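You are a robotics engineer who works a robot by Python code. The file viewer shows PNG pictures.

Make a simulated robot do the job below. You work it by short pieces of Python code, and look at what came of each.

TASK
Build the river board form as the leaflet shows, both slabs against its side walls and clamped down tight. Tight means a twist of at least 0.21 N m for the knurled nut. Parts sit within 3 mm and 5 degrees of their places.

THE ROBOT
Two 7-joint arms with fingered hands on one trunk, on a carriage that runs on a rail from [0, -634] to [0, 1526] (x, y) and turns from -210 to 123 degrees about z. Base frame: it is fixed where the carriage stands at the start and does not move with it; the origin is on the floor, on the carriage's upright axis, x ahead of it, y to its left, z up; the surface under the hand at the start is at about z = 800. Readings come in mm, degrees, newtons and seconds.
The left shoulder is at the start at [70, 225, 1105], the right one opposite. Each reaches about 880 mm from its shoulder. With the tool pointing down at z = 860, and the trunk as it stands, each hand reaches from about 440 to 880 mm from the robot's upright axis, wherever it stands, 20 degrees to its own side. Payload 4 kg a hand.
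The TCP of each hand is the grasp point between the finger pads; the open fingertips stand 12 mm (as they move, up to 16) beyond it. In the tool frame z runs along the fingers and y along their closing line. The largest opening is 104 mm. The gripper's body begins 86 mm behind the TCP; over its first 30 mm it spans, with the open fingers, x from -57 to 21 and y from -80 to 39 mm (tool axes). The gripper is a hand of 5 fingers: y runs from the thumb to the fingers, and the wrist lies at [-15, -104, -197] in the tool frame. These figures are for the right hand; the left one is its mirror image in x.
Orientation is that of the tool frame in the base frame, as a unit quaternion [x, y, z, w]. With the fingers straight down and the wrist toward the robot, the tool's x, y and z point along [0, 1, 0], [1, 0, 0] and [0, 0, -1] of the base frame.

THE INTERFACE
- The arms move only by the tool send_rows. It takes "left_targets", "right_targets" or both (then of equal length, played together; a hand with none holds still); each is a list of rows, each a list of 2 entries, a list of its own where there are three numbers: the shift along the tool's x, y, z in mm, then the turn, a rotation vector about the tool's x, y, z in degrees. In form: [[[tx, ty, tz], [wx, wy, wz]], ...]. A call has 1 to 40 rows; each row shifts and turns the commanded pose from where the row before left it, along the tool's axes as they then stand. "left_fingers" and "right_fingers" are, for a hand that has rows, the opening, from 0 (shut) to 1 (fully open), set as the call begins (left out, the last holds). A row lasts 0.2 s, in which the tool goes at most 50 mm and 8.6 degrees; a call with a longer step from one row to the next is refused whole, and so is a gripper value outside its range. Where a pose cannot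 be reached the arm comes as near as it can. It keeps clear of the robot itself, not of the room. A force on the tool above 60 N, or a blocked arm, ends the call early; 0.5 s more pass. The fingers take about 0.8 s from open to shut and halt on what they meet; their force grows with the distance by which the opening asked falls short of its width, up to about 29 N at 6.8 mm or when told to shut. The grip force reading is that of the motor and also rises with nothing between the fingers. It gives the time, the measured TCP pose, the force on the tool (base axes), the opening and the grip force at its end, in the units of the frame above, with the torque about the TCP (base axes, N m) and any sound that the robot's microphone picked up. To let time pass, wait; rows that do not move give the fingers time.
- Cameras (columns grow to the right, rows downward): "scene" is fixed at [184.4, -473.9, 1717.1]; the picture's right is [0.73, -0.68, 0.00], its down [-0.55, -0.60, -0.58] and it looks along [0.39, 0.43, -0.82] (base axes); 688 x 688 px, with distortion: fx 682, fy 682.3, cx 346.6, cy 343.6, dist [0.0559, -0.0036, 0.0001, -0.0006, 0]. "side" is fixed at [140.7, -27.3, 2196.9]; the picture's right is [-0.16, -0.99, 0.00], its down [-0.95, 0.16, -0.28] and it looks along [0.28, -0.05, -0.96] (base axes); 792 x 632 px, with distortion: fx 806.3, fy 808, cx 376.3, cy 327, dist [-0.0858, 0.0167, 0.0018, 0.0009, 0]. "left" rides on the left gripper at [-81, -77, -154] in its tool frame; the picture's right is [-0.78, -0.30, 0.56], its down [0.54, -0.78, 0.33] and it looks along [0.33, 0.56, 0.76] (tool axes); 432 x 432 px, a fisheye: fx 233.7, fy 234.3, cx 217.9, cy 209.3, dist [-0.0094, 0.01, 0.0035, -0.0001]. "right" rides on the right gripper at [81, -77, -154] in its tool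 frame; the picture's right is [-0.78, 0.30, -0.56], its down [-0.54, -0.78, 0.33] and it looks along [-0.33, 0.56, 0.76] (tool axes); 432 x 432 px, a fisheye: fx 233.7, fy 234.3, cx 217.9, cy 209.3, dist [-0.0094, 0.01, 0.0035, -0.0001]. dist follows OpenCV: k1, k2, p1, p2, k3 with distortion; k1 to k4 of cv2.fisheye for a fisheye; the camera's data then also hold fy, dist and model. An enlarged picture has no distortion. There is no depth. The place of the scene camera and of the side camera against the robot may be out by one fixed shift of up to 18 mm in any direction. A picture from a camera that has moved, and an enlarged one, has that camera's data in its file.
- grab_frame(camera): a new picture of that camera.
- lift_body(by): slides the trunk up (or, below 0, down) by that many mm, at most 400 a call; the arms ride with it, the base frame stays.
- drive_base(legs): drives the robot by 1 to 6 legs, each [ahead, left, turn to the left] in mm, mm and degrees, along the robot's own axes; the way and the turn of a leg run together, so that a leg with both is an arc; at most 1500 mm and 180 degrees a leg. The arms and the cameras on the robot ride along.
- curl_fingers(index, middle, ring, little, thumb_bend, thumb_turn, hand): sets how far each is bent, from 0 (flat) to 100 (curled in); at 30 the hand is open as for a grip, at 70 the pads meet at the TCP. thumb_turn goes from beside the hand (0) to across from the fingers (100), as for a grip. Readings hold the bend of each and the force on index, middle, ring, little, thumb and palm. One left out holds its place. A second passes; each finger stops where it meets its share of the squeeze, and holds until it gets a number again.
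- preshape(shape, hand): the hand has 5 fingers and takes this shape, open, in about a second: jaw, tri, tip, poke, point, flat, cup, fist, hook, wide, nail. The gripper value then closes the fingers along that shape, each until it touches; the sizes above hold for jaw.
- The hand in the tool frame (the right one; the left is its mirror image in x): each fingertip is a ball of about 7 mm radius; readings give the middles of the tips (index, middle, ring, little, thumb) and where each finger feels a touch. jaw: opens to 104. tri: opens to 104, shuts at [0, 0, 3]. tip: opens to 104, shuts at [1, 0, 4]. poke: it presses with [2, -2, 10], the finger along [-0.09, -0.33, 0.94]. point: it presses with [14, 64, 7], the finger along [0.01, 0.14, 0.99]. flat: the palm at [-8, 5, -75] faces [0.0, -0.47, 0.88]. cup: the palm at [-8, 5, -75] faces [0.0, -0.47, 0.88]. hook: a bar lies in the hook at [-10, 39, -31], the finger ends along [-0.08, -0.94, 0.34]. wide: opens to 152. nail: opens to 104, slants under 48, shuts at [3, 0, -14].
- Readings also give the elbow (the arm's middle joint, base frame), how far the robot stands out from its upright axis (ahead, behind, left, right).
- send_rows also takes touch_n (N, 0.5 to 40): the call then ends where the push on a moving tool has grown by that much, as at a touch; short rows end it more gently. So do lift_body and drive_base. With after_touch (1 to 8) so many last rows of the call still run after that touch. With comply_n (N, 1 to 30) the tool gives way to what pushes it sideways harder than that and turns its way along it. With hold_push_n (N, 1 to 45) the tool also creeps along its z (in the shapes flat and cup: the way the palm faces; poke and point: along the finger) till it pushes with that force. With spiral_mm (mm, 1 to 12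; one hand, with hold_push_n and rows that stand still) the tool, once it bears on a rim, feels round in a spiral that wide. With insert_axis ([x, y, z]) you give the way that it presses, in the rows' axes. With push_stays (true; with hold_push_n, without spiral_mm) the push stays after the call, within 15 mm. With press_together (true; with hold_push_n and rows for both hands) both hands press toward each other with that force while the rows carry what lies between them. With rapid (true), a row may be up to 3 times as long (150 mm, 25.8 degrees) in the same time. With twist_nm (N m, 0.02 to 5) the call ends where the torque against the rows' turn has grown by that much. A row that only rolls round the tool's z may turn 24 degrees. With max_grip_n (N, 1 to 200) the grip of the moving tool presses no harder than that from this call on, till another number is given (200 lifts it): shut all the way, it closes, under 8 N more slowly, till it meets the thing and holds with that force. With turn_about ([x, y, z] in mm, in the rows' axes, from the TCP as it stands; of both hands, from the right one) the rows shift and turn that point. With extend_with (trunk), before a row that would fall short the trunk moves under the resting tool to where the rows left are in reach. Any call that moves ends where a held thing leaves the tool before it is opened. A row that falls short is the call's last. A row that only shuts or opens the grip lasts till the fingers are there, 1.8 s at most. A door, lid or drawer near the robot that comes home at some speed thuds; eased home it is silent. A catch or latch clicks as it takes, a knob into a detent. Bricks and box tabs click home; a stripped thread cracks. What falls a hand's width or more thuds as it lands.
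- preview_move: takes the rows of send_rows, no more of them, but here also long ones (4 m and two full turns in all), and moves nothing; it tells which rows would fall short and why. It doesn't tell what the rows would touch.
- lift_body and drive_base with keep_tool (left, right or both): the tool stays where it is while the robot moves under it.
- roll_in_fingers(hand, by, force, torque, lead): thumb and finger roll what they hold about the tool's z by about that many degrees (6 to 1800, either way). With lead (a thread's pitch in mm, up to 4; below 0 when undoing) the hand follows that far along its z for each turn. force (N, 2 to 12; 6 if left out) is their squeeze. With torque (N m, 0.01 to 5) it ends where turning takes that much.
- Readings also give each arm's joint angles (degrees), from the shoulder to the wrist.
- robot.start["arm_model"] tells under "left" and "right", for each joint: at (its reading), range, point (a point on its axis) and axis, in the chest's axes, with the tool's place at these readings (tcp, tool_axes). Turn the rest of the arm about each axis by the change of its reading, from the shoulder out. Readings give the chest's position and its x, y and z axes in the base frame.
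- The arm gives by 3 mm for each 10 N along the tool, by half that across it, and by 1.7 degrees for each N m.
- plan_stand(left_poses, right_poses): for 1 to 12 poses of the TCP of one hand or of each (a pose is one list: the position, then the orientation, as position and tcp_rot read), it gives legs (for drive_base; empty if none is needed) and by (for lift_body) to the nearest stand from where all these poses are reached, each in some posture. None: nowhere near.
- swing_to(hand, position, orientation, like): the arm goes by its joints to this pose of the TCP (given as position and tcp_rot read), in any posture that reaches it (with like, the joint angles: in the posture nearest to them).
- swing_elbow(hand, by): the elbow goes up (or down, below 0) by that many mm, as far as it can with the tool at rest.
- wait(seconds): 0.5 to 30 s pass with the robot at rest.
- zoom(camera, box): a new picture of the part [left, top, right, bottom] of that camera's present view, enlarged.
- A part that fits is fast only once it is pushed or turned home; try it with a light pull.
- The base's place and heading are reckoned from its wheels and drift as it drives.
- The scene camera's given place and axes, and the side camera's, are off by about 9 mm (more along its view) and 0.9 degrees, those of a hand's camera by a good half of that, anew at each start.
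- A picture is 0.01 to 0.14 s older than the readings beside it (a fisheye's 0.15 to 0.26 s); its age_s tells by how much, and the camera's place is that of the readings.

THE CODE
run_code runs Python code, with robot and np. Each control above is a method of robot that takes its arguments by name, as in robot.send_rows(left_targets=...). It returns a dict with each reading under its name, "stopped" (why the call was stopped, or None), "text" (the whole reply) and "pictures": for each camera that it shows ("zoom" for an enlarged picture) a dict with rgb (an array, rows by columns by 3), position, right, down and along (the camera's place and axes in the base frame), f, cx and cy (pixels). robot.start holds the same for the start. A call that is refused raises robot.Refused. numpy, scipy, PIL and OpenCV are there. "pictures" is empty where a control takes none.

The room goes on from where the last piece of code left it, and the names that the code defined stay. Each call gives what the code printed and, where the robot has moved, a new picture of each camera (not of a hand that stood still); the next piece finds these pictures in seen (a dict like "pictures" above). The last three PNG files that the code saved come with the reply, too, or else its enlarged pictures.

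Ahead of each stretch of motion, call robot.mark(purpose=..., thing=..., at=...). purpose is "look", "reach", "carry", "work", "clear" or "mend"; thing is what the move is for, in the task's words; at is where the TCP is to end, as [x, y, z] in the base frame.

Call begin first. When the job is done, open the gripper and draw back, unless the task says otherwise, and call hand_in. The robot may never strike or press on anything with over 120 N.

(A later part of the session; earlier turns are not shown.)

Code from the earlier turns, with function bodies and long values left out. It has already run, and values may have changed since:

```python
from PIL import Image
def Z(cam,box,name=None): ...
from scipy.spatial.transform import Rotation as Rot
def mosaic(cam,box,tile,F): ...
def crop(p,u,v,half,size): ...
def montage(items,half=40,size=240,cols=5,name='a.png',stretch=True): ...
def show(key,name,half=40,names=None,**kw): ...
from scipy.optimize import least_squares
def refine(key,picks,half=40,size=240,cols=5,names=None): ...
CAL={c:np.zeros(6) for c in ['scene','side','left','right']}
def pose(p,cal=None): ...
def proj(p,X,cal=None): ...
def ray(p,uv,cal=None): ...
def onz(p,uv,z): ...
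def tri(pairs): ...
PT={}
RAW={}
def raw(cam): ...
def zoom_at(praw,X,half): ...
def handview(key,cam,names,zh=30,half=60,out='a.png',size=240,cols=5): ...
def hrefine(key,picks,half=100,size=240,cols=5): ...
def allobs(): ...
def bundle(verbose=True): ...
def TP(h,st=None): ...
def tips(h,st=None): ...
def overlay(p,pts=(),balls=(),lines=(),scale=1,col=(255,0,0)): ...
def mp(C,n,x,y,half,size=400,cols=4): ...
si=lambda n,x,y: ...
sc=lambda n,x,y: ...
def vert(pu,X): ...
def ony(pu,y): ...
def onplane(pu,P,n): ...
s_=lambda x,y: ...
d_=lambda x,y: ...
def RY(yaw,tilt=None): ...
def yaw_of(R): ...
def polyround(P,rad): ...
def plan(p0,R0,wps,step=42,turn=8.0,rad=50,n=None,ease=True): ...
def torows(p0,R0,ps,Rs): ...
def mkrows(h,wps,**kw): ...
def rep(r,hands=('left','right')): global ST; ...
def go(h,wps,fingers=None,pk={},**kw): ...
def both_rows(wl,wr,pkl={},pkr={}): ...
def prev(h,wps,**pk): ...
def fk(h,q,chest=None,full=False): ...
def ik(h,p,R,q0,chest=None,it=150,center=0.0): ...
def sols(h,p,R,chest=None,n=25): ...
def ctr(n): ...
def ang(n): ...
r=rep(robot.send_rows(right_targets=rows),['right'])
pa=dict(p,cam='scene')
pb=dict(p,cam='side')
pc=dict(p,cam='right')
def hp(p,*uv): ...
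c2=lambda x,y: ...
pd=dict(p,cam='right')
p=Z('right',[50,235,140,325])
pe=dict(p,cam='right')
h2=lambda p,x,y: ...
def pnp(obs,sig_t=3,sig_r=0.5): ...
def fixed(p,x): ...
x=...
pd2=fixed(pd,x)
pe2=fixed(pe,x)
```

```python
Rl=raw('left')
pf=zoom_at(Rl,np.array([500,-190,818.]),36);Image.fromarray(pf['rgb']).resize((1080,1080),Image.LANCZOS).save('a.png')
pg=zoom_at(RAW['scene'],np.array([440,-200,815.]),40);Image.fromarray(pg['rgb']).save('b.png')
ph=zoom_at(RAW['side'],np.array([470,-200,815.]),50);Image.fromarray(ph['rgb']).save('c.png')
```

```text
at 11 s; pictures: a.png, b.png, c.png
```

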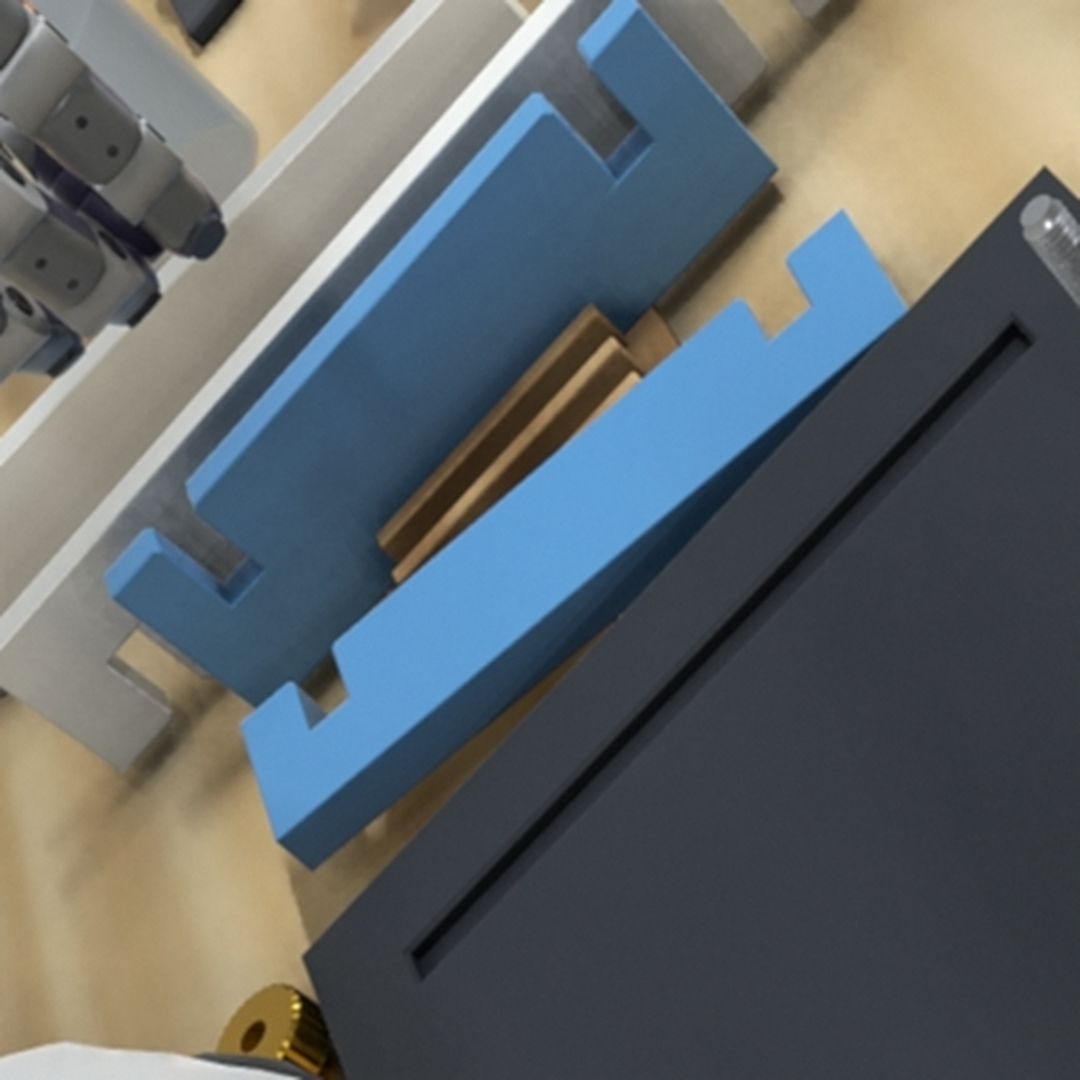

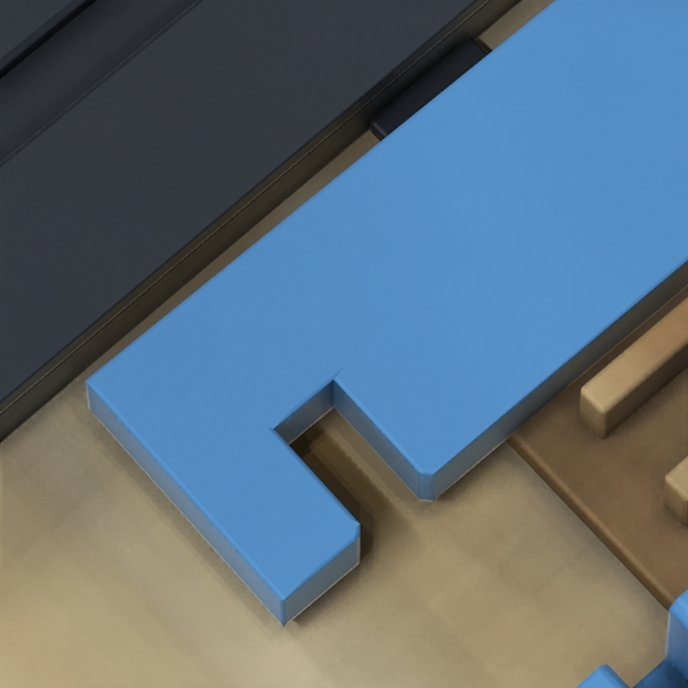

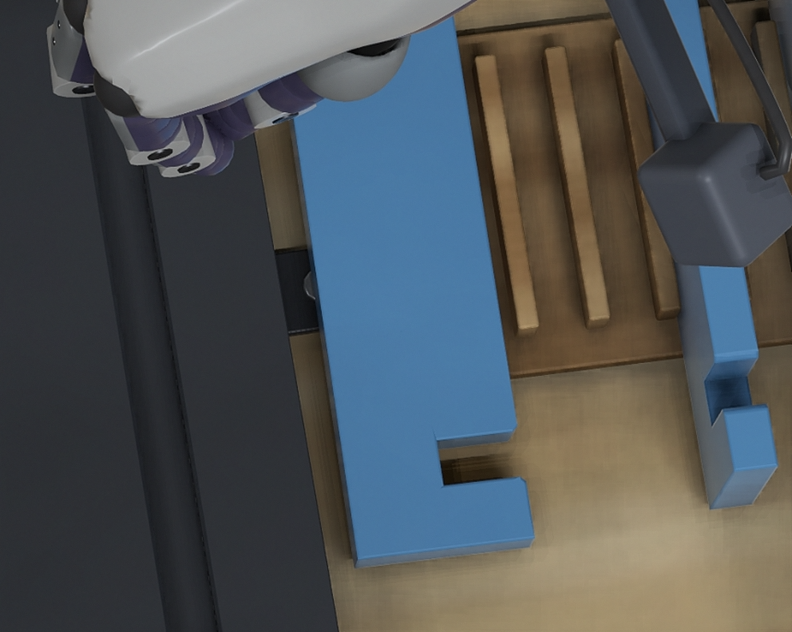

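```python
robot.mark(purpose='mend',thing='first blue end wall',at=list(TP('right')[0]))
r=rep(robot.wait(seconds=0.5));print(r['chest position'])
Rl=raw('left');Rr=raw('right')
pf=zoom_at(Rl,np.array([500,-190,818.]),36);Image.fromarray(pf['rgb']).resize((1080,1080),Image.LANCZOS).save('a.png')
pg=zoom_at(RAW['scene'],np.array([440,-200,815.]),40);Image.fromarray(pg['rgb']).save('b.png')
ph=zoom_at(RAW['side'],np.array([470,-200,815.]),50);Image.fromarray(ph['rgb']).save('c.png')
```

```text
t 11.9 stopped: None |  {'left_mean force': [-0.28, 0.36, 0.12], 'right_mean force': [0.01, 0.1, 0.38]}
  left [472.  333.8 985.7] ypr [-97.68   0.13  -0.22] F [-0.6, 0.1, 0.0] T [0.01, -0.03, 0.01] w 66.4 g 0.0 [0.1, 0.0, 0.0, 0.0, 0.0, 0.1] q [61.9, 62.4, -37.8, 92.4, 114.5, -103.7, -63.3]
  right [ 497.4 -149.1  947.7] ypr [91.26  0.12  0.11] F [0.1, -0.9, 0.1] T [0.02, -0.03, 0.0] w 0.0 g 29.4 [0.0, 0.0, 0.0, 0.1, 0.0, 0.0] q [68.5, 46.9, -53.9, 101.8, 103.5, -83.9, -39.5]
[0.1, -1.0, 1108.1]
at 12 s; pictures: scene, side, a.png, b.png, c.png
```

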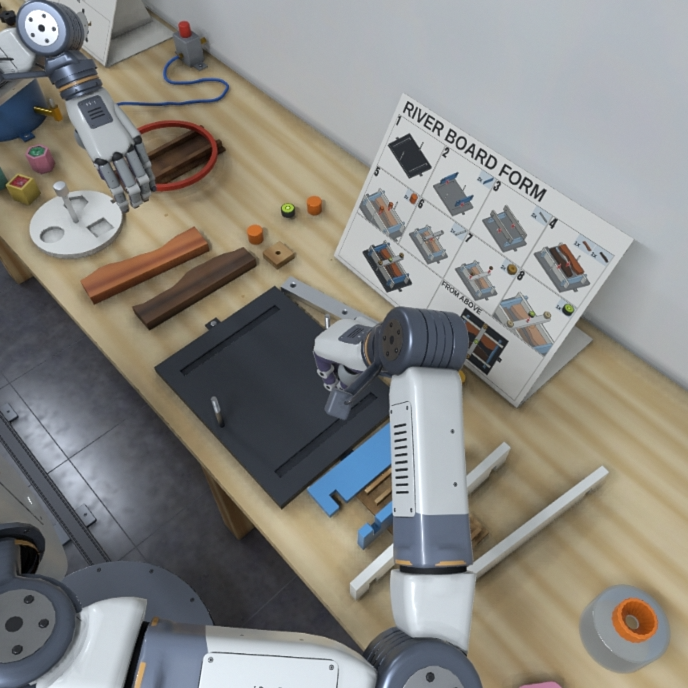

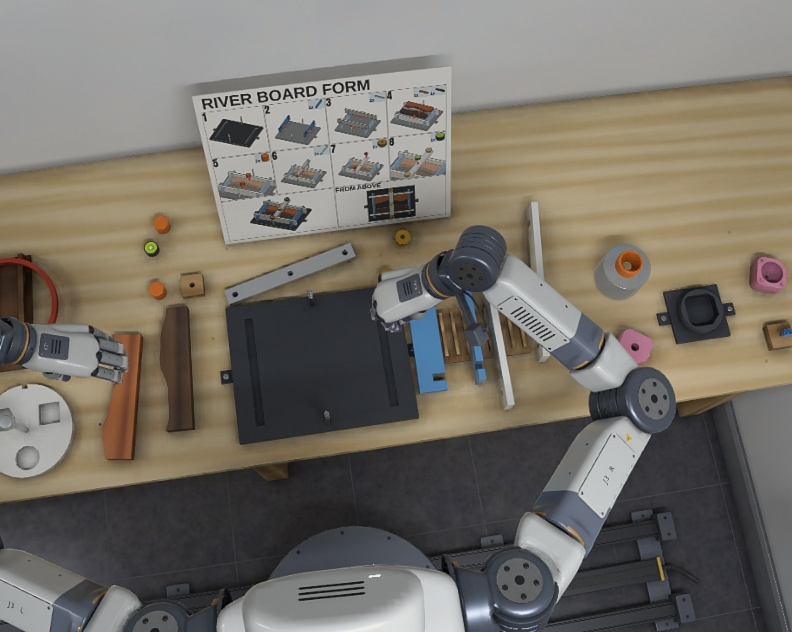

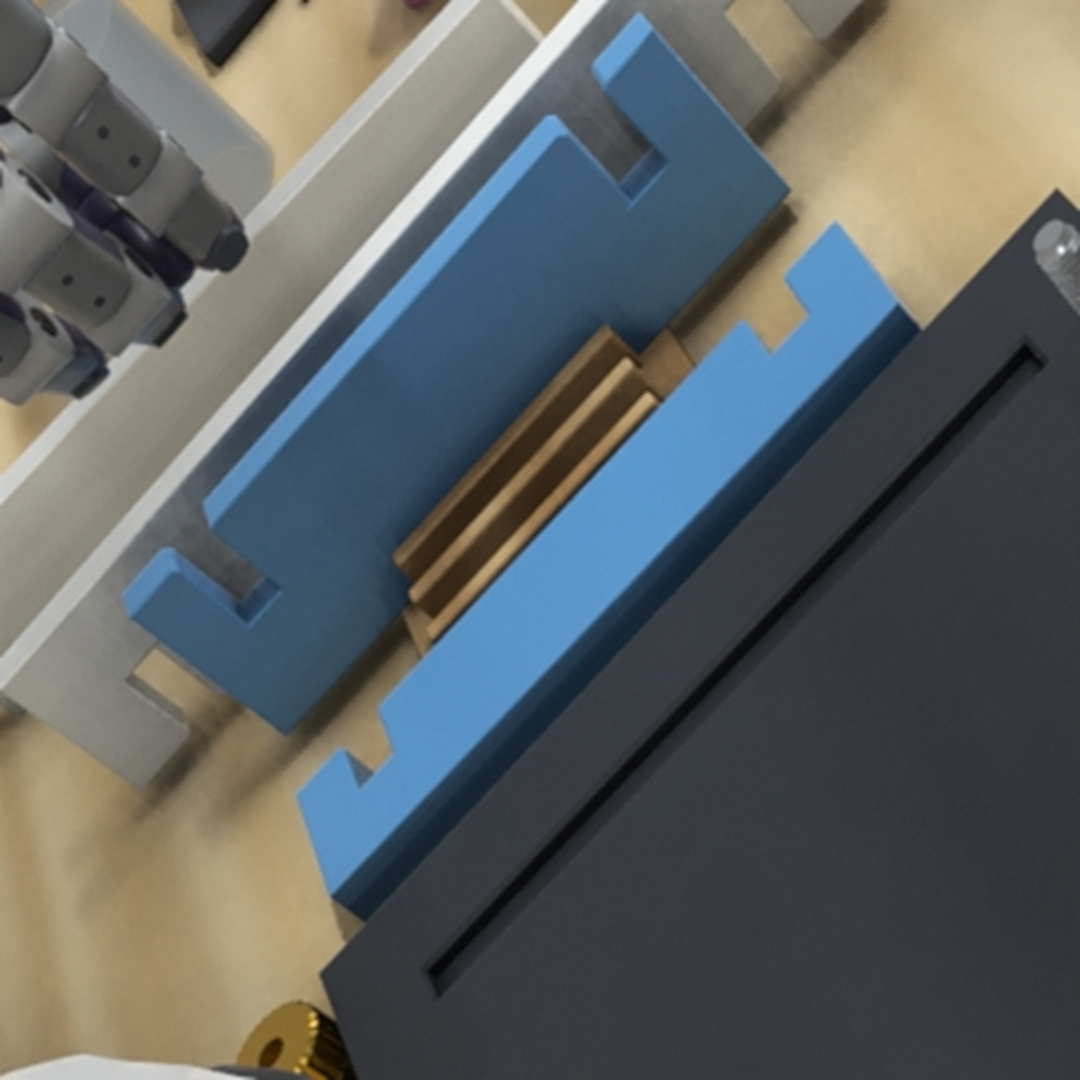

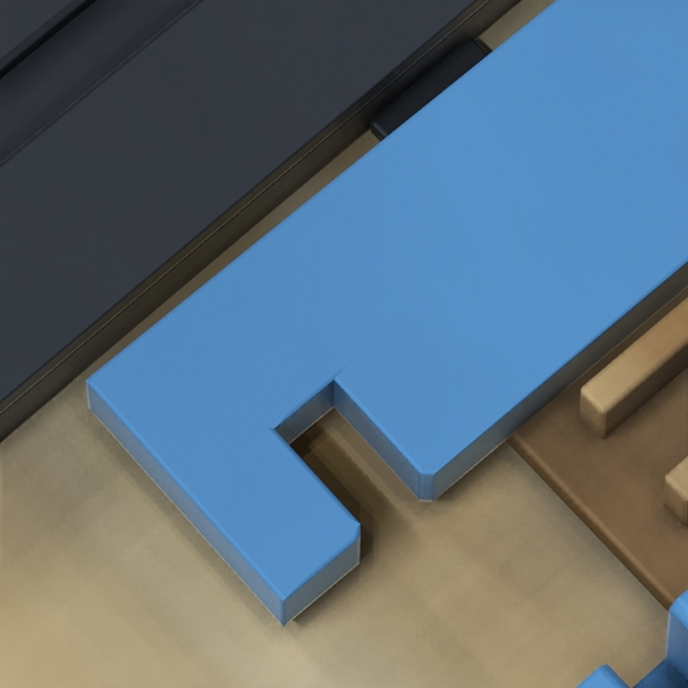

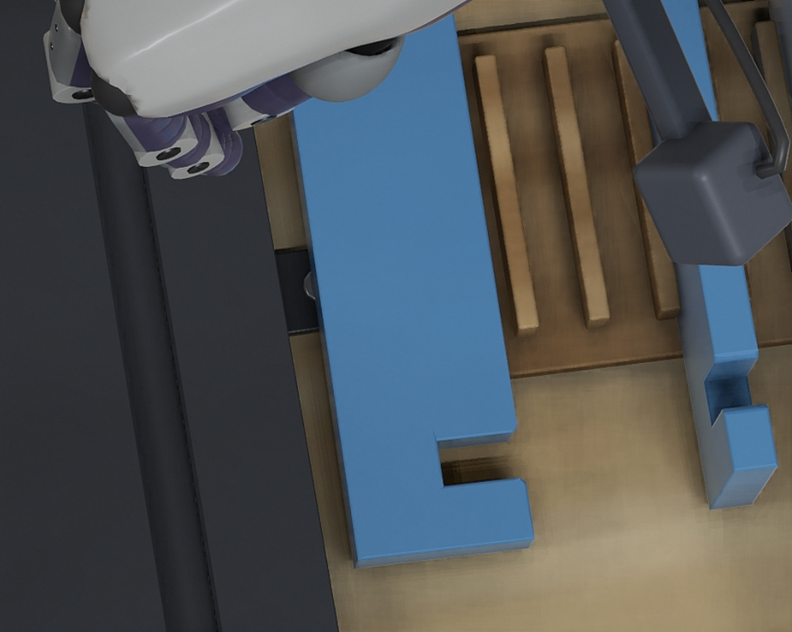

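```python
h25=lambda p,x,y:(p,np.array([(x+0.5)/2.5-0.5,(y+0.5)/2.5-0.5]))
x=pnp([(*h25(pf,1057,189),PT['pNR']),(*h25(pf,320,974),PT['pFR']),(*h25(pf,271,1050),PT['nut1']),(*h25(pf,1052,238),PT['studN'])],1,0.2)
pf2=fixed(pf,x)
NB,e=tri([hp(pg,87,381),hp(ph,357,560),h25(pf2,896,303)]);print('near-bottom',NB,e)
NT,e=tri([hp(pg,283,602),hp(ph,534,539),h25(pf2,835,222)]);print('near-top',NT,e)
for z in (812,814,816,818,820,822):
    a=onz(*h25(pf2,333,896),z);b=onz(*h25(pf2,297,797),z);print(z,a,b,np.linalg.norm(a-b))
pd=dict(Z('right',[180,290,270,380]),cam='right');Image.fromarray(pd['rgb']).resize((864,864),Image.LANCZOS).save('a.png')
print(NB[2],onz(ph,(294,115),818),onz(ph,(458,40),818))
```

```text
cam shift (base) [-0.39  0.9   0.12] rot [0.14 0.11 0.08] rms 0.17009499141120238
near-bottom [ 403.9  -176.82  820.06] [np.float64(0.3784039331933209), np.float64(0.4797656056853822), np.float64(0.6093939360952043)]
near-top [ 402.59 -225.55  818.46] [np.float64(0.3060099436864892), np.float64(0.22083097157870415), np.float64(0.4529265350678075)]
812 [ 597.17 -195.69  812.  ] [ 596.04 -242.75  812.  ] 47.07187924919446
814 [ 595.98 -191.88  814.  ] [ 594.86 -238.65  814.  ] 46.78328374734709
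816 [ 594.8  -188.07  816.  ] [ 593.68 -234.55  816.  ] 46.49468824550029
818 [ 593.61 -184.25  818.  ] [ 592.5  -230.45  818.  ] 46.206092743653144
820 [ 592.42 -180.44  820.  ] [ 591.32 -226.35  820.  ] 45.91749724180589
822 [ 591.24 -176.63  822.  ] [ 590.14 -222.24  822.  ] 45.62890173995886
820.0552164164176 [ 531.38 -180.37  818.  ] [ 546.26 -229.54  818.  ]
at 12 s; pictures: a.png
```

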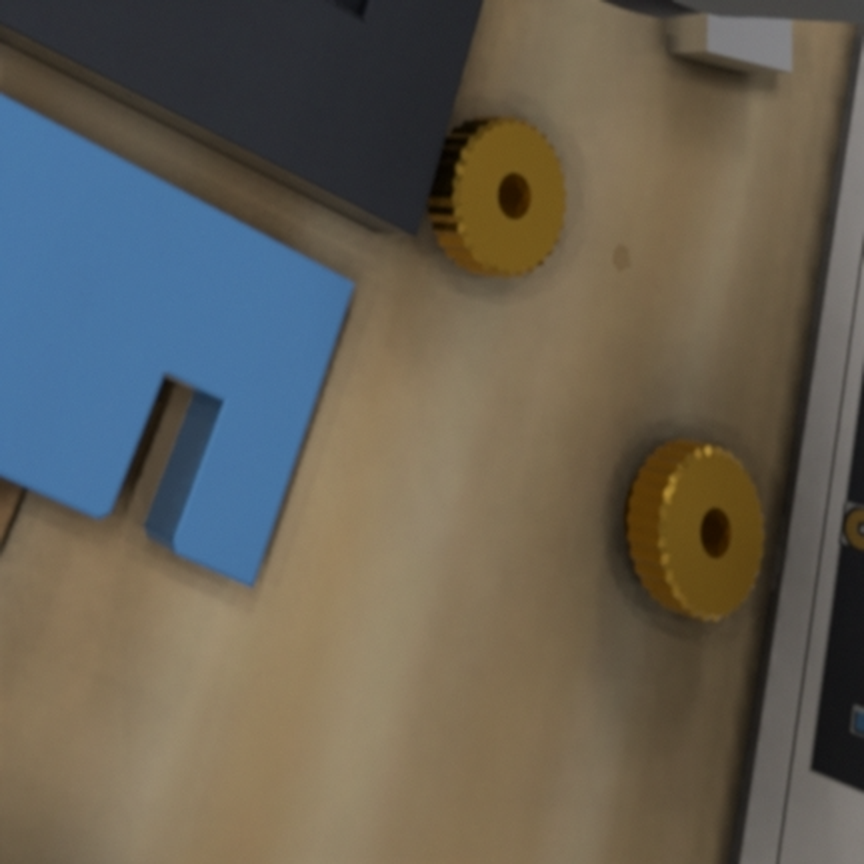

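```python
a=onz(*hp(ph,697,406),855.3);print(a)
pq=dict(Z('right',[25,315,215,425]),cam='right');Image.fromarray(pq['rgb']).resize((864,864),Image.LANCZOS).save('a.png')
robot.mark(purpose='reach',thing='second blue end wall',at=[500.6,-282,839])
r=rep(robot.preshape(shape='tri',hand='right'),['right']);print(r['right_fingertips'])
```

```text
[ 424.58 -269.97  855.3 ]
t 12.8 stopped: None |  {}
  right [ 497.5 -148.8  947.7] ypr [91.26  0.11 -0.  ] F [-0.8, -0.9, -0.7] T [0.01, 0.04, 0.03] w 96.6 g 0.0 [0.0, 0.1, 0.0, 0.1, 0.0, 0.0] q [68.5, 46.9, -53.9, 101.8, 103.5, -83.9, -39.5]
[[8.6, 50.0, 5.6], [-9.4, 57.0, 4.0], [-24.0, -7.6, -52.8], [-36.0, -7.9, -58.3], [-0.2, -52.6, 4.2]]
at 13 s; pictures: scene, right, side, a.png
```

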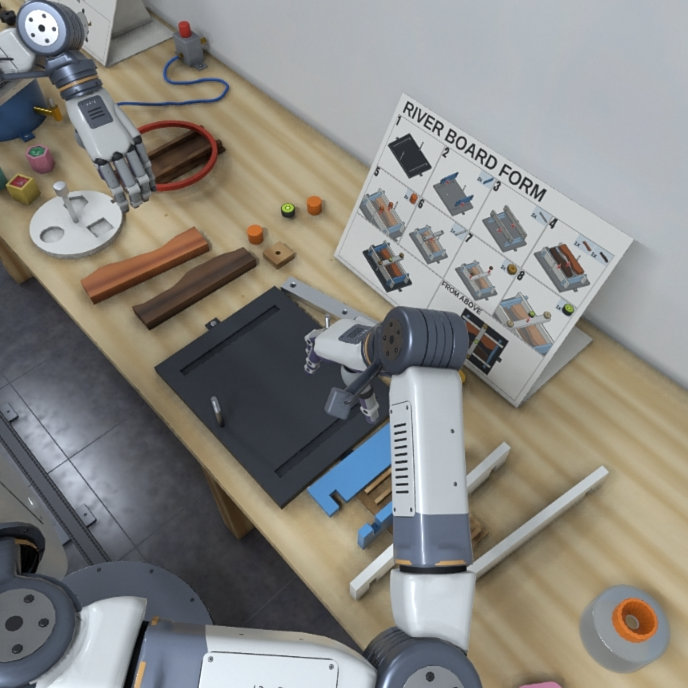

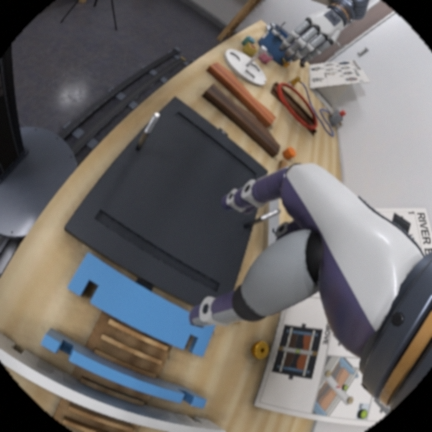

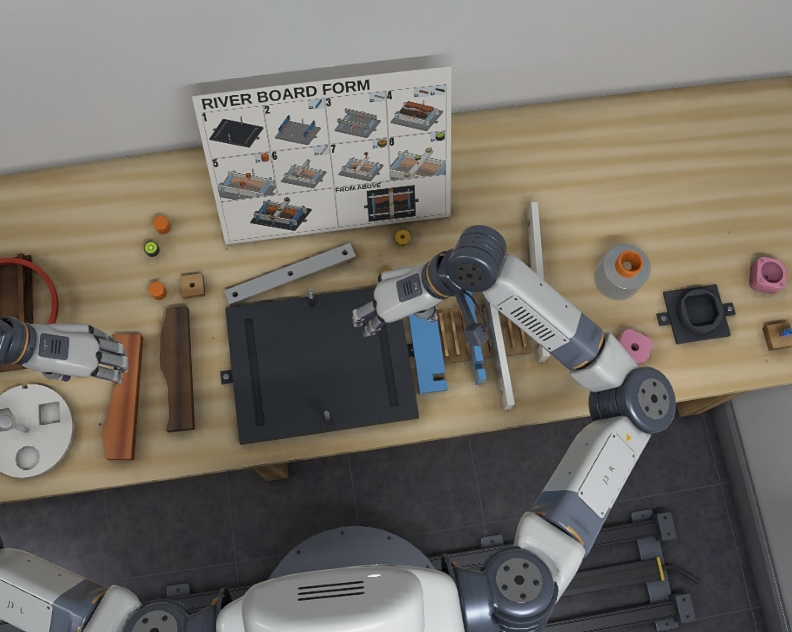

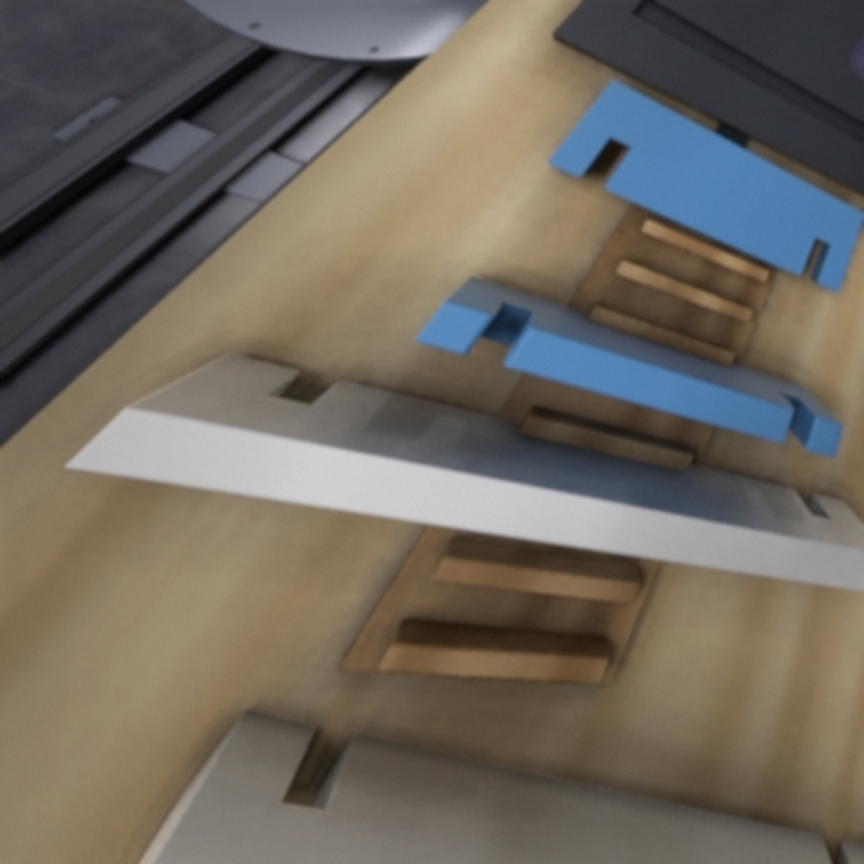

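```python
a=onz(*h2(pq,416,340),855.3);b=onz(*h2(pq,835,458),855.3);print(a,b)
an=np.degrees(np.arctan2(*(b-a)[1::-1]));print(an)
c=np.array([500.4,-282+95*np.tan(np.radians(an)),839]);print(c)
r=go('right',[((c[0],c[1]+3,905),RY(90+an)),((c[0],c[1]+3,839),None)],fingers=0.235,pk=dict(rad=40,step=36));print(r['right_fingertips'])
p=Z('right',[170,210,290,330]);Image.fromarray(p['rgb']).resize((864,864),Image.LANCZOS).save('a.png')
```

```text
[ 404.68 -288.89  855.3 ] [ 594.55 -293.48  855.3 ]
-1.3866313026827985
[ 500.4 -284.3  839. ]
t 17.0 stopped: None |  {}
  right [ 500.8 -282.2  839.2] ypr [88.85 -0.    0.11] F [0.2, 0.3, 0.1] T [0.0, 0.0, -0.02] w 26.8 g 0.0 [0.1, 0.0, 0.1, 0.0, 0.1, 0.0] q [52.6, 60.9, -51.6, 94.7, 106.1, -78.3, -63.7]
[[7.8, 18.6, 3.7], [-8.7, 18.5, 4.2], [-24.5, -6.4, -55.1], [-37.3, -7.6, -62.4], [-0.4, -19.9, 1.9]]
at 17 s; pictures: scene, right, side, a.png
```

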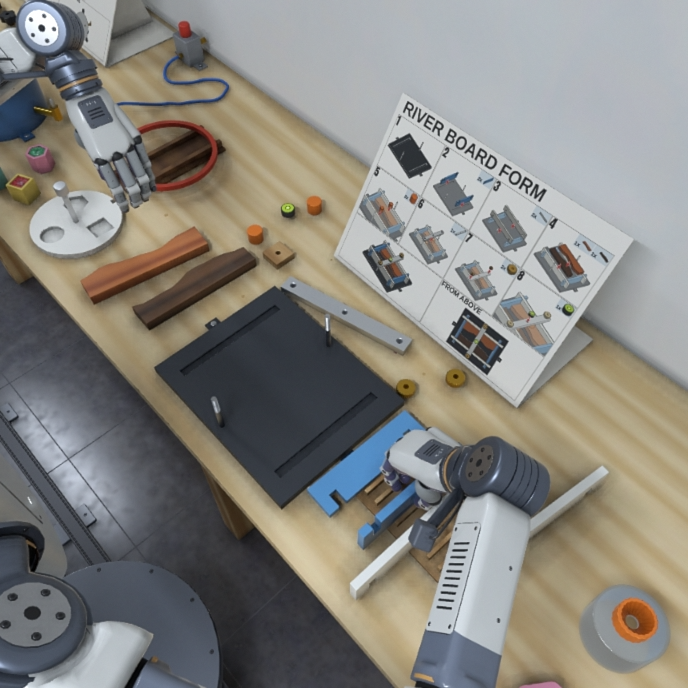

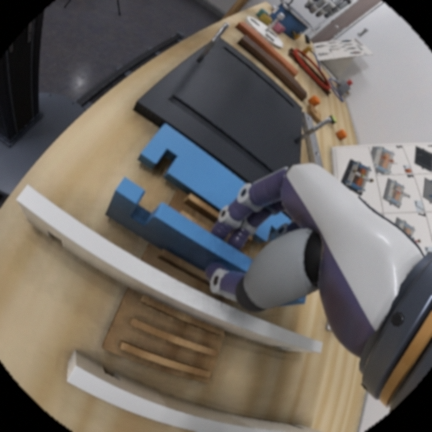

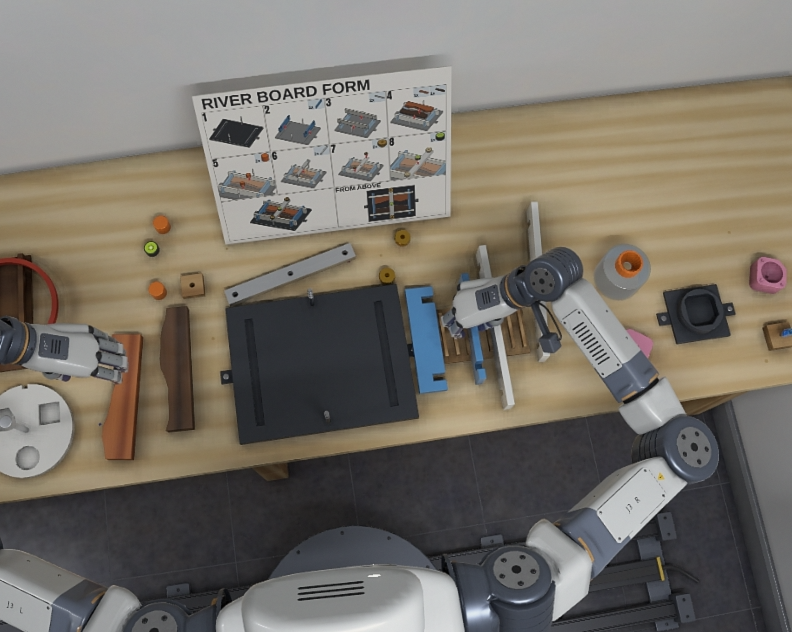

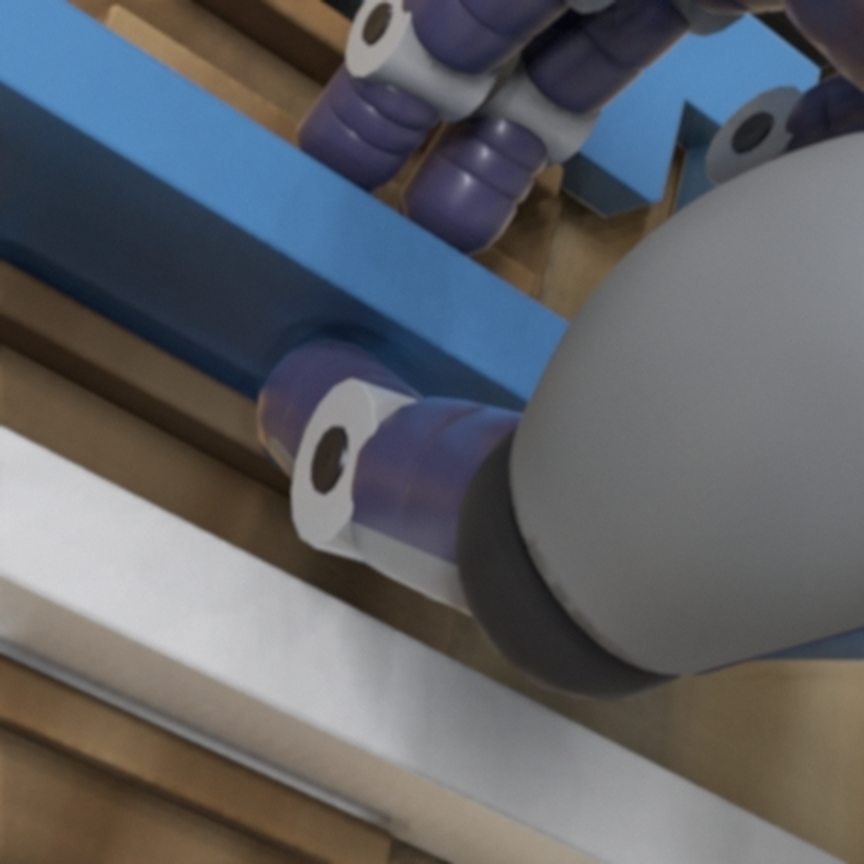

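```python
ZR=[[0,0,0],[0,0,0]]
r=rep(robot.send_rows(right_targets=[[[0,-2.8,0],[0,0,0]]]+[ZR]*5,right_fingers=0.0,max_grip_n=14),['right']);print(r['right_fingertips'],r.get('right_touch'))
```

```text
t 18.7 stopped: None |  {'left_mean force': [0.08, -0.21, 0.07], 'right_mean force': [-0.18, 0.27, 0.15]}
  right [ 498.6 -285.5  840.8] ypr [88.85 -0.    0.11] F [0.2, -0.1, 0.7] T [-0.02, 0.01, -0.01] w 9.9 g 14.0 [6.2, 5.8, 0.0, 0.0, 12.0, 0.0] q [52.5, 61.2, -51.5, 94.4, 106.3, -78.5, -64.1]
[[7.8, 10.0, 3.1], [-9.3, 10.3, 3.1], [-24.5, -7.5, -61.1], [-36.3, -7.4, -67.2], [-0.5, -11.2, 2.8]] [[8.4, 6.2, 3.0], [-7.8, 6.0, 3.2], None, None, [-0.6, -6.1, 2.6]]
at 19 s; pictures: scene, right, side
```

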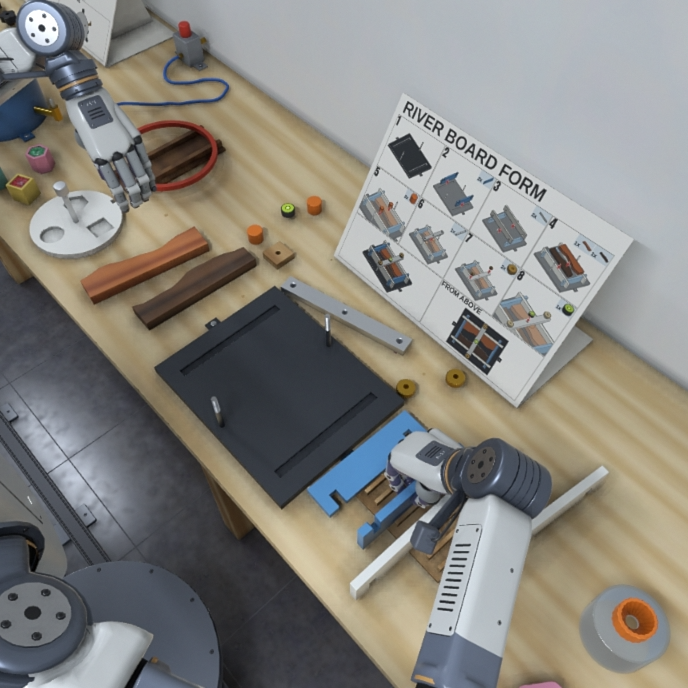

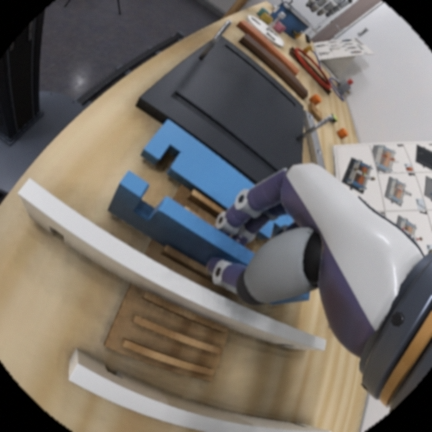

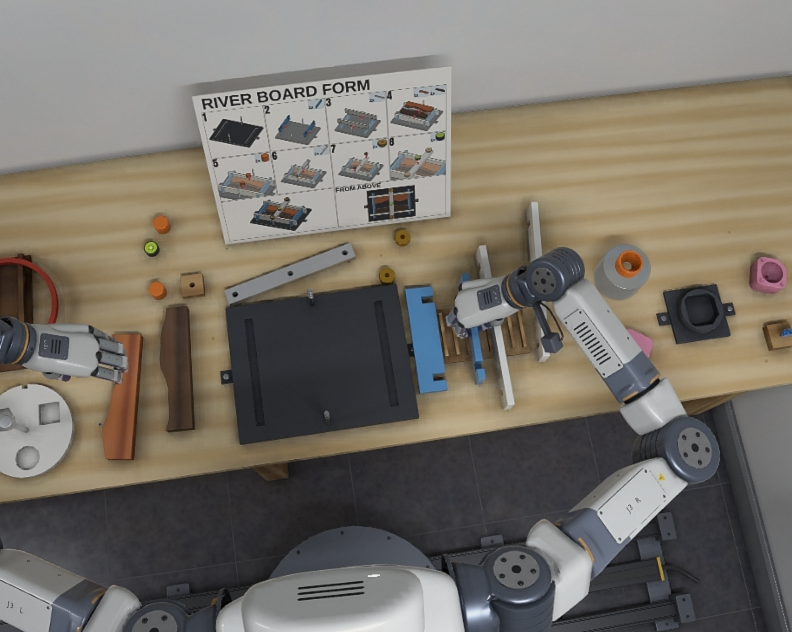

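```python
before=raw('right')
robot.mark(purpose='carry',thing='second blue end wall',at=[483,102,844])
r=rep(robot.send_rows(right_targets=[[[0,0,-3],[0,0,0]],[[0,0,-6],[0,0,0]],[[0,0,-8],[0,0,0]],[[0,0,-5],[0,0,0]],ZR,ZR]),['right']);print(r['right_fingertips'],r.get('right_touch'))
after=raw('right')
im=np.hstack([before['rgb'],after['rgb']]);Image.fromarray(im).resize((1728,864),Image.LANCZOS).save('a.png')
```

```text
t 20.1 stopped: None |  {'left_mean force': [0.04, 0.16, -0.14], 'right_mean force': [0.45, 0.28, -1.13]}
  right [ 501.6 -283.4  860.1] ypr [88.85 -0.    0.11] F [0.4, 0.4, -1.0] T [0.0, 0.0, -0.02] w 9.3 g 13.8 [6.0, 5.8, 0.0, 0.0, 11.9, 0.0] q [54.5, 61.2, -50.5, 95.0, 107.0, -80.7, -62.3]
[[7.8, 10.0, 3.1], [-9.3, 10.3, 3.1], [-25.3, -3.1, -65.3], [-37.1, -5.6, -69.9], [-0.5, -11.2, 2.8]] [[9.2, 6.1, 3.4], [-8.0, 6.2, 2.9], None, None, [0.9, -6.2, 2.3]]
at 20 s; pictures: scene, right, side, a.png
```

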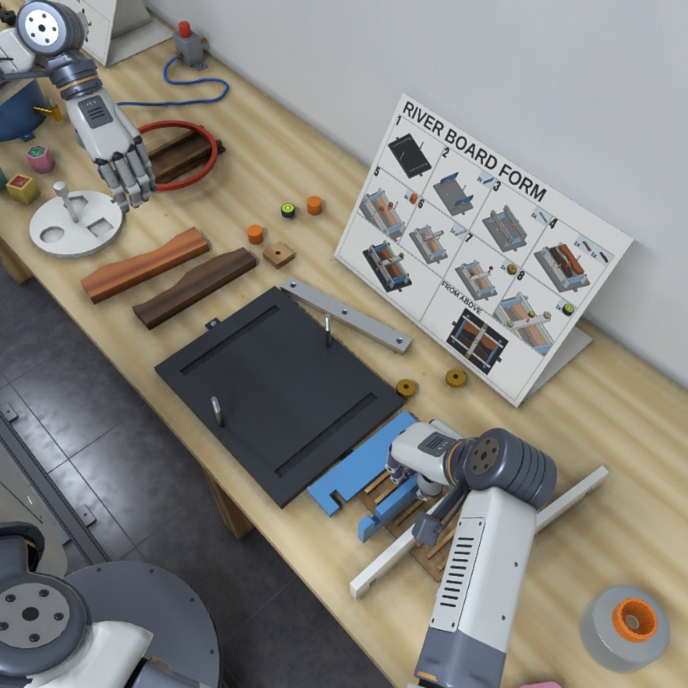

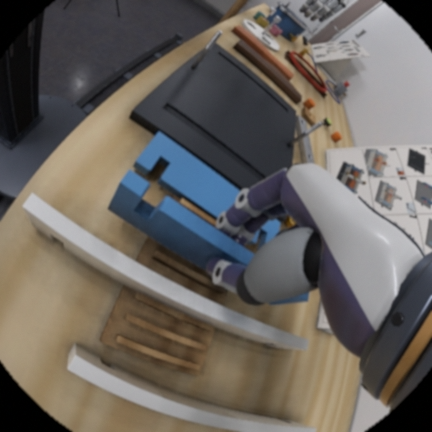

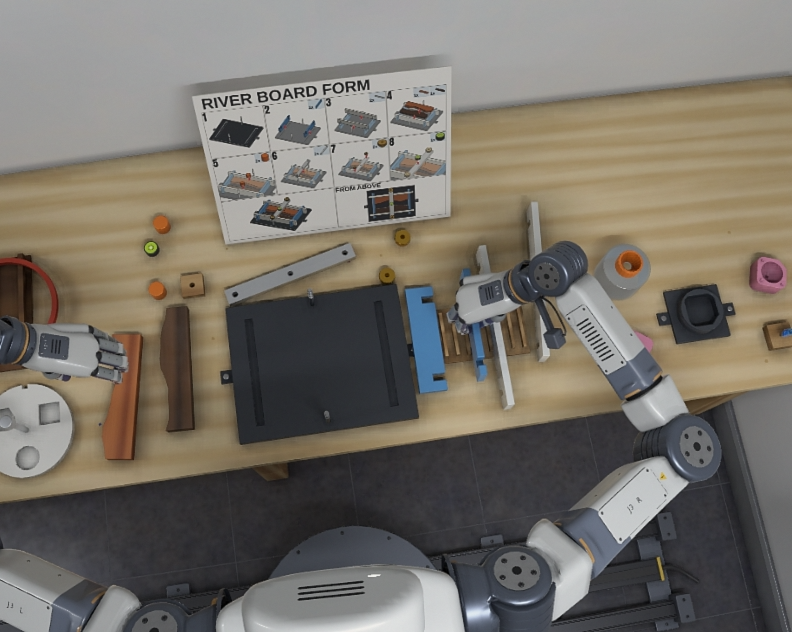

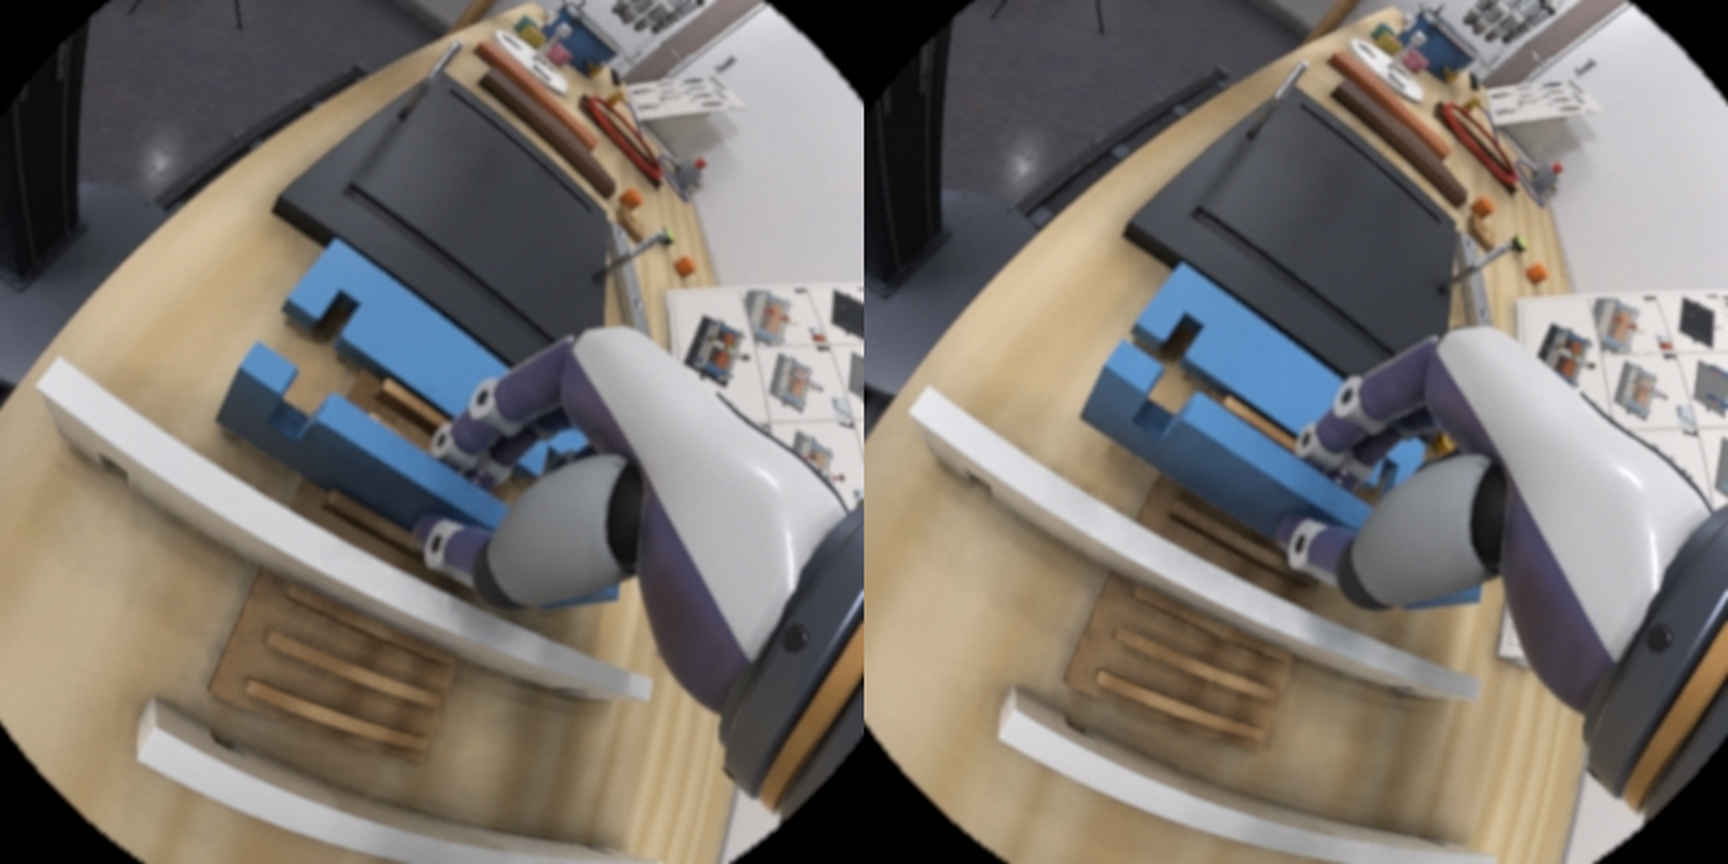

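```python
r=go('right',[((497,-280,942),RY(89.2)),((483.2,101.5,942),RY(90.35)),((483.2,101.5,861),None)],pk=dict(rad=50,step=32));print(r['right_fingertips'],r.get('right_touch'))
```

```text
t 24.1 stopped: None |  {}
  right [482.8  99.  860.3] ypr [89.77  0.23 -0.23] F [0.5, -1.0, -1.5] T [0.02, 0.01, -0.01] w 9.3 g 14.0 [6.1, 5.7, 0.1, 0.1, 11.8, 0.1] q [67.0, 14.8, -69.6, 92.9, 79.7, -69.4, -19.3]
[[9.3, 9.6, 3.8], [-9.3, 10.3, 3.1], [-25.3, -3.1, -65.3], [-37.1, -5.6, -69.9], [-0.5, -11.2, 2.8]] [[8.7, 5.8, 2.8], [-8.7, 6.4, 2.5], None, None, [-0.3, -5.8, 2.6]]
at 24 s; pictures: scene, right, side
```

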